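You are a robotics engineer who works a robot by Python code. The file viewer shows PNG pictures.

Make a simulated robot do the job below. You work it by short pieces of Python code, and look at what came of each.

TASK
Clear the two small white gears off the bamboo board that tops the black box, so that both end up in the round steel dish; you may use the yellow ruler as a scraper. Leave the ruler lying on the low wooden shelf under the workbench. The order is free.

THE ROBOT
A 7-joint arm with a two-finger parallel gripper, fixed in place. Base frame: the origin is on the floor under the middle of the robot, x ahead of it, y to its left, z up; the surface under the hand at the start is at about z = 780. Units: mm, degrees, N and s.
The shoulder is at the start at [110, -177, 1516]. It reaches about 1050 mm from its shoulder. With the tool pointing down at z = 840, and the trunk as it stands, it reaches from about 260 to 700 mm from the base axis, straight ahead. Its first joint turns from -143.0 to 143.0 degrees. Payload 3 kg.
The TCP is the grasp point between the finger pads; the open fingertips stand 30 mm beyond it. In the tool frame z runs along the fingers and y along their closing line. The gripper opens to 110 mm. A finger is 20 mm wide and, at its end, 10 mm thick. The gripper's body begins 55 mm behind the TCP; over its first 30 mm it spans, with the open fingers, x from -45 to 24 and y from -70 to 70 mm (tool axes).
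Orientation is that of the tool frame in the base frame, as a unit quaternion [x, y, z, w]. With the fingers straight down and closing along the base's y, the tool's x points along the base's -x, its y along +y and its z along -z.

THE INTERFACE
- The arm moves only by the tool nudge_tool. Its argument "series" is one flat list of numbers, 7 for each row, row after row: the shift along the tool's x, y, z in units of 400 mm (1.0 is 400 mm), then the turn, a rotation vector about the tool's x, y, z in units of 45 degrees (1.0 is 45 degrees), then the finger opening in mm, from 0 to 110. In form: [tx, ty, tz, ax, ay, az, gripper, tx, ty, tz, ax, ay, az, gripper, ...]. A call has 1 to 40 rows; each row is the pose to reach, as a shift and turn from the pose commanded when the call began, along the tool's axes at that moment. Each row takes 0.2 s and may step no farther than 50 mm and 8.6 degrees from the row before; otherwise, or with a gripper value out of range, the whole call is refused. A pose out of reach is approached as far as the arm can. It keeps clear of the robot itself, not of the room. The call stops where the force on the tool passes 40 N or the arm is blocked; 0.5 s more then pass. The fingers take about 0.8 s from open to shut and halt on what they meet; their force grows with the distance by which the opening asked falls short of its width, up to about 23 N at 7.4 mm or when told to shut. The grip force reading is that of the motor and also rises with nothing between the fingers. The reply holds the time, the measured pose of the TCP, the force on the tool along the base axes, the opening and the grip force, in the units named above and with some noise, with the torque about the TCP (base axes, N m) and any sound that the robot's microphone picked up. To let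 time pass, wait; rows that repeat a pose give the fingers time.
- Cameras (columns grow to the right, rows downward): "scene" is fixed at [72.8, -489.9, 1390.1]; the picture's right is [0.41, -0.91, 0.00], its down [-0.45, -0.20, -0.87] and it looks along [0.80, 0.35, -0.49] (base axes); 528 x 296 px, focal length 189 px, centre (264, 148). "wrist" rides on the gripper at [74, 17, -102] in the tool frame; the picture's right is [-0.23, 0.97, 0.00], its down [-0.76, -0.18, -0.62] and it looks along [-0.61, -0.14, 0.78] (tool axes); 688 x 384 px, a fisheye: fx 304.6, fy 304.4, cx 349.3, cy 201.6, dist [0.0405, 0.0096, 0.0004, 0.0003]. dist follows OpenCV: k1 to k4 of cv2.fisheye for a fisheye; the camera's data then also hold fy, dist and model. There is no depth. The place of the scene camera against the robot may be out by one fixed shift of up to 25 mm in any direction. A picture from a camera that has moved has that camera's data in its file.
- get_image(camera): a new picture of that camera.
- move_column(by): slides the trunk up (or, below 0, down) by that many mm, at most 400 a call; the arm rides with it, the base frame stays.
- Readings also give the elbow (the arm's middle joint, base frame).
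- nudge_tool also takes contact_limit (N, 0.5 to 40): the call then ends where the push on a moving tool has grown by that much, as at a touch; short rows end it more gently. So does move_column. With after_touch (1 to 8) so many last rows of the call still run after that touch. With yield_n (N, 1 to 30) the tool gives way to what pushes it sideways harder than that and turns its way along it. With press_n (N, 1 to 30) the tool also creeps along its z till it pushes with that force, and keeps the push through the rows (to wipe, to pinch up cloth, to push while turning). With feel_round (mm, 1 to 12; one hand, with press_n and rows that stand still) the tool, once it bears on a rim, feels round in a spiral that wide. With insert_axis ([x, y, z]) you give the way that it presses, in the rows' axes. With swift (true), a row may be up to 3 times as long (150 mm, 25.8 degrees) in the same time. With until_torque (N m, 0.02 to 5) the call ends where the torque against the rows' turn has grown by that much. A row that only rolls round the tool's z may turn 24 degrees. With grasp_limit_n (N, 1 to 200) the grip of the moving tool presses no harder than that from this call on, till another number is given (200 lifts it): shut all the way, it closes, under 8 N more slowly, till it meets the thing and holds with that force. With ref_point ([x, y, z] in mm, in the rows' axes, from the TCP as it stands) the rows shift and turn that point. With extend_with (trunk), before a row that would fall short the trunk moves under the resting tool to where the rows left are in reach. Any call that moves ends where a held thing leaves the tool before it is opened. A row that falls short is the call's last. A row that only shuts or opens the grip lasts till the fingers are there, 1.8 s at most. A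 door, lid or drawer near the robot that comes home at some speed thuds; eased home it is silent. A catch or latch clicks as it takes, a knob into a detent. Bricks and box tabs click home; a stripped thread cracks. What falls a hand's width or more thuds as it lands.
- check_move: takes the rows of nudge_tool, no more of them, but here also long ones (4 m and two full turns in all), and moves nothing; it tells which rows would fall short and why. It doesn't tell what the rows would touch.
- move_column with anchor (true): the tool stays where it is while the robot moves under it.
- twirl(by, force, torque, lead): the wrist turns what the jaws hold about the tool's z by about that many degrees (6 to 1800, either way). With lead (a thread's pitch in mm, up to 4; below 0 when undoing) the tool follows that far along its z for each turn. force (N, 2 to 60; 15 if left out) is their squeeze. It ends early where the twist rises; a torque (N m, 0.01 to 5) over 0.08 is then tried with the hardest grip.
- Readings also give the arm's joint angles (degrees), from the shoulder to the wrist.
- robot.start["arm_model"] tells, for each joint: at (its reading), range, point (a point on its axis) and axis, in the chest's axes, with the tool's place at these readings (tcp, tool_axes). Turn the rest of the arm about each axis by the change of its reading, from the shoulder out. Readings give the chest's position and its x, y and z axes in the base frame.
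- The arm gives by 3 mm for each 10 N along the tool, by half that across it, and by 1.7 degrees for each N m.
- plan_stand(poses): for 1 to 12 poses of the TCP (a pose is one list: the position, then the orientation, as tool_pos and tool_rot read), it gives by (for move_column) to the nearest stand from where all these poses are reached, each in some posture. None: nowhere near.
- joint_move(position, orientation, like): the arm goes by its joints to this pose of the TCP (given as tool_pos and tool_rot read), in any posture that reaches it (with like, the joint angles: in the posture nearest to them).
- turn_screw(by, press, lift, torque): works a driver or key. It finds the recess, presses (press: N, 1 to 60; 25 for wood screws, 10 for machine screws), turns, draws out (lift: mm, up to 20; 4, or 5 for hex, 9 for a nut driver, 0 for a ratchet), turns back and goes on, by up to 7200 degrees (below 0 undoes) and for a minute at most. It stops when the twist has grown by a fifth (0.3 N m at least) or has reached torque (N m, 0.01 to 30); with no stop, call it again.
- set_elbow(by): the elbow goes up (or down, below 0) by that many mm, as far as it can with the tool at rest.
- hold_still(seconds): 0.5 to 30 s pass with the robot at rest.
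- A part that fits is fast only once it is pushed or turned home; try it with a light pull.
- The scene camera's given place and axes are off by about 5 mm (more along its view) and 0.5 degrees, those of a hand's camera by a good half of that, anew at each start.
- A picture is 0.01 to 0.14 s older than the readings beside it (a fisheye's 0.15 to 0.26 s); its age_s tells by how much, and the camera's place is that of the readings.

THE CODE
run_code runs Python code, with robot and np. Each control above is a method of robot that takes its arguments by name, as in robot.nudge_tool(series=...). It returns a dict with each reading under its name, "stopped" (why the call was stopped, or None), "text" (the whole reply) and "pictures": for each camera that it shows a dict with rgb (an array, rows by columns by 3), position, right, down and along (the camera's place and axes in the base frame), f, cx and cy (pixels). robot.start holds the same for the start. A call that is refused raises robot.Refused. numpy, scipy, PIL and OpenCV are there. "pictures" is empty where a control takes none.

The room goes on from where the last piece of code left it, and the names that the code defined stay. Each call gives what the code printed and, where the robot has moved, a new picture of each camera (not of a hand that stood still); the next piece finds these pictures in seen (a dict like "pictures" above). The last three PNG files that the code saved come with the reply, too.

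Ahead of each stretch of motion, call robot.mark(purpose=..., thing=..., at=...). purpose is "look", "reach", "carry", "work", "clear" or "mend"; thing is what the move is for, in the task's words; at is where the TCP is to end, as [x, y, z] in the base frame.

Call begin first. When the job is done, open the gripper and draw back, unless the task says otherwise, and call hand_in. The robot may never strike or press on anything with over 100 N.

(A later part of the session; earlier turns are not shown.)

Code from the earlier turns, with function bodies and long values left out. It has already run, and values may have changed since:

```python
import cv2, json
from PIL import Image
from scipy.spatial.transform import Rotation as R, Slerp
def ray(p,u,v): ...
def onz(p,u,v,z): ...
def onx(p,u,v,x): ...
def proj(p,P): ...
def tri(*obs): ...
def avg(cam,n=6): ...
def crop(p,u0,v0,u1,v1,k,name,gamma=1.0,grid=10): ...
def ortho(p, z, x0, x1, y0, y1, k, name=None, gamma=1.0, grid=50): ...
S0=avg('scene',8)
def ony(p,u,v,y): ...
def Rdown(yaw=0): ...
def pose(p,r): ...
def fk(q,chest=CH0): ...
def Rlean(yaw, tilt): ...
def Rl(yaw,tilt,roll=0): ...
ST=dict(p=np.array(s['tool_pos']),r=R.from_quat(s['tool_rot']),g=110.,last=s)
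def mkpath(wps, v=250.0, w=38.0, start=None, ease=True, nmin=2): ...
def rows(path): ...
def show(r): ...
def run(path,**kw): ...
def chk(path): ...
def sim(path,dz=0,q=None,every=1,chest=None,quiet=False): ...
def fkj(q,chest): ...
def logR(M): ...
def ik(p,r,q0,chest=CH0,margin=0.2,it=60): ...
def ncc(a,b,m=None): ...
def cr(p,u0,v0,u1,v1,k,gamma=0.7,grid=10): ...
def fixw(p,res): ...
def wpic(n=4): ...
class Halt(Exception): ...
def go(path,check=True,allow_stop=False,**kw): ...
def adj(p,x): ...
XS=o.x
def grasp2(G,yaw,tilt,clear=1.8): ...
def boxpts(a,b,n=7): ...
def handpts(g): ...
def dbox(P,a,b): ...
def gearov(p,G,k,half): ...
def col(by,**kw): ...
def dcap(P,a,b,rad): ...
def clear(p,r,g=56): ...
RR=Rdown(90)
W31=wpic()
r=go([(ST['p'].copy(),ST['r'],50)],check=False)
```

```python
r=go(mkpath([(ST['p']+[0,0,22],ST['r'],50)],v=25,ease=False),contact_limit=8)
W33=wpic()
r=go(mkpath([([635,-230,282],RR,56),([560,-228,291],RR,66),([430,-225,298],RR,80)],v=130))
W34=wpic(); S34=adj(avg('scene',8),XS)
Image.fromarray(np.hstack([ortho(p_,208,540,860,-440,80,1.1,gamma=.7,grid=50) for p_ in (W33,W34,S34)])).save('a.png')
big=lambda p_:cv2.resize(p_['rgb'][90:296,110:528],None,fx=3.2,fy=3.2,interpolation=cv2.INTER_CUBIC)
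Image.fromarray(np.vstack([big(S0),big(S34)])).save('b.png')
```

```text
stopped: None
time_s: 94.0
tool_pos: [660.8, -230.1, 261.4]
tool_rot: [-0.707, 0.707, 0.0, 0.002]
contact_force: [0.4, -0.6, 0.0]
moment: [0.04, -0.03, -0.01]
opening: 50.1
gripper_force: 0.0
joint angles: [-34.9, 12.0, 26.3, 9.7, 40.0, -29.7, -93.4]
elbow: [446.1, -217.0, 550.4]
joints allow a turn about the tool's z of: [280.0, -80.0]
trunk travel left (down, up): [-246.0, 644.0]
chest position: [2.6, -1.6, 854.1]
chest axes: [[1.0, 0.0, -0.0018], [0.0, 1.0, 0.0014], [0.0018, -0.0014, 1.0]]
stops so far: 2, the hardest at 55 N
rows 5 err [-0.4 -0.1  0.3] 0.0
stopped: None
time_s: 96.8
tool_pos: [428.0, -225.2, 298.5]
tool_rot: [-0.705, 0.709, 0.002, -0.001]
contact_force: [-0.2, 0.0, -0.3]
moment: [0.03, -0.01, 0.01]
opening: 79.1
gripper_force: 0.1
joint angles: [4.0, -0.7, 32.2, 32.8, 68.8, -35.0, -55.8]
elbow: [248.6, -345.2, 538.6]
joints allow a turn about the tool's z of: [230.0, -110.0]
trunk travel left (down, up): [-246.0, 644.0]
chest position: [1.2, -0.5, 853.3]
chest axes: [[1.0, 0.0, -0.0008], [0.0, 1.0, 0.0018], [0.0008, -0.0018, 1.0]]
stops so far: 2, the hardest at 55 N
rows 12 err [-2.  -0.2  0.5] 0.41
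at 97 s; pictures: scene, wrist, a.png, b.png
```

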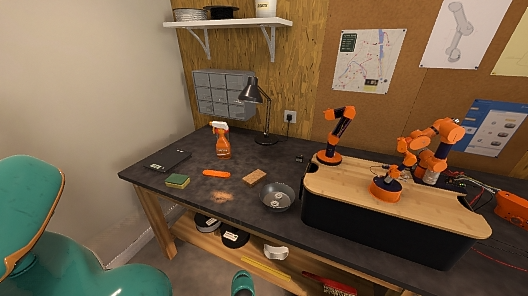

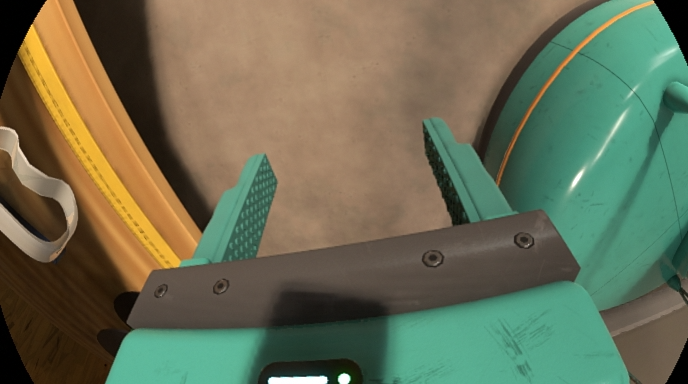

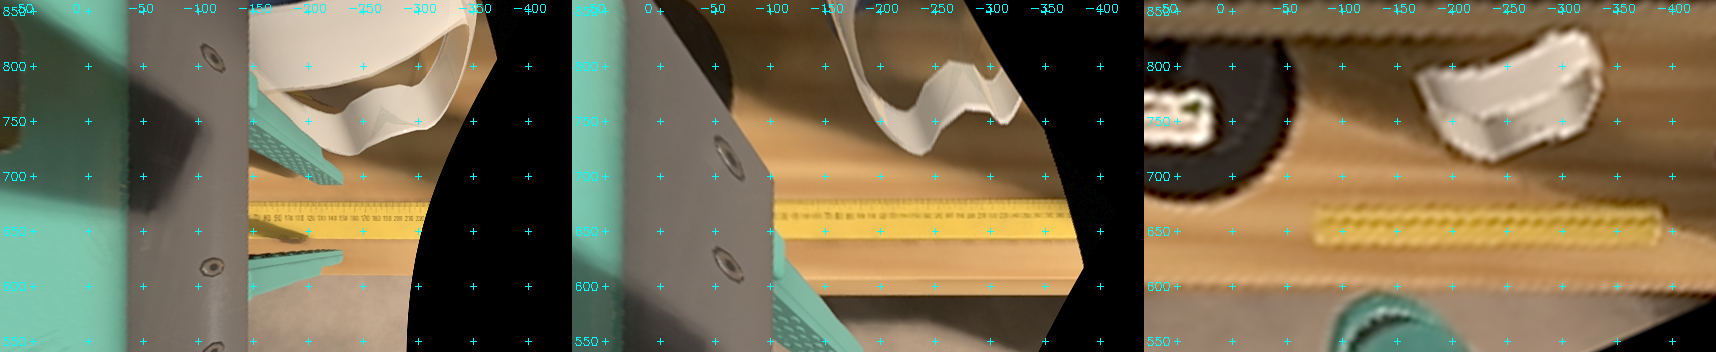

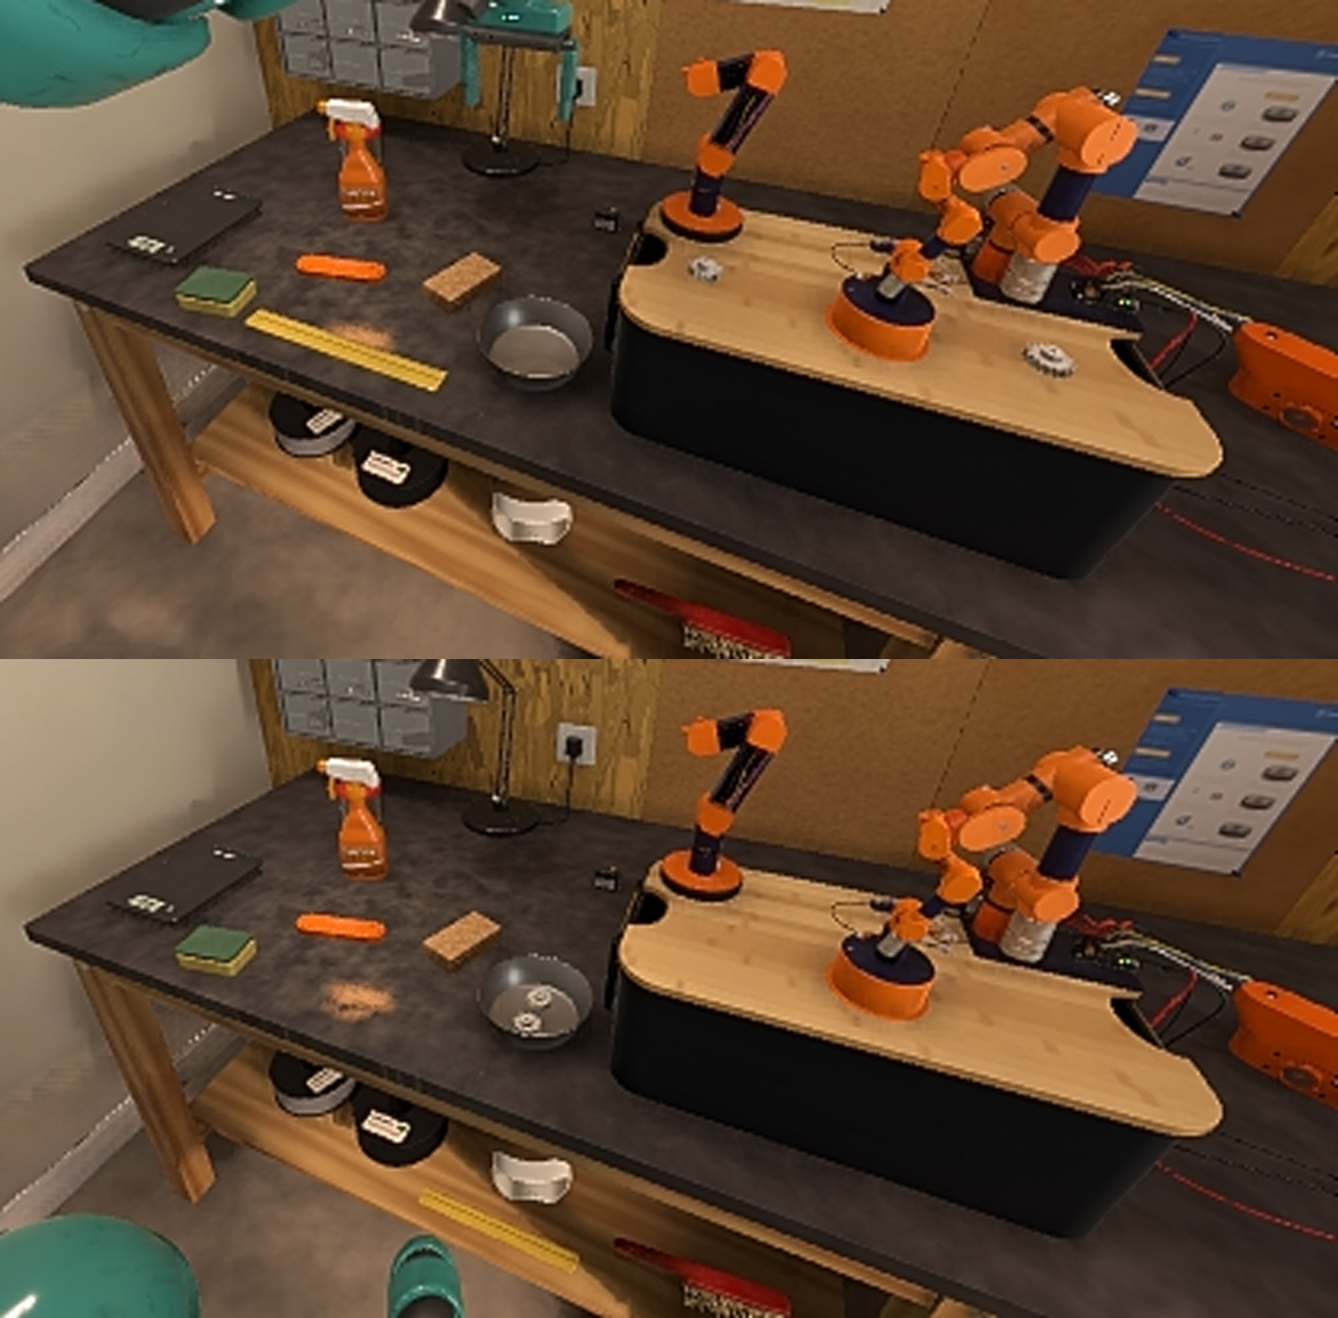

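Request:
hand_in()

```text
Handed in.
```

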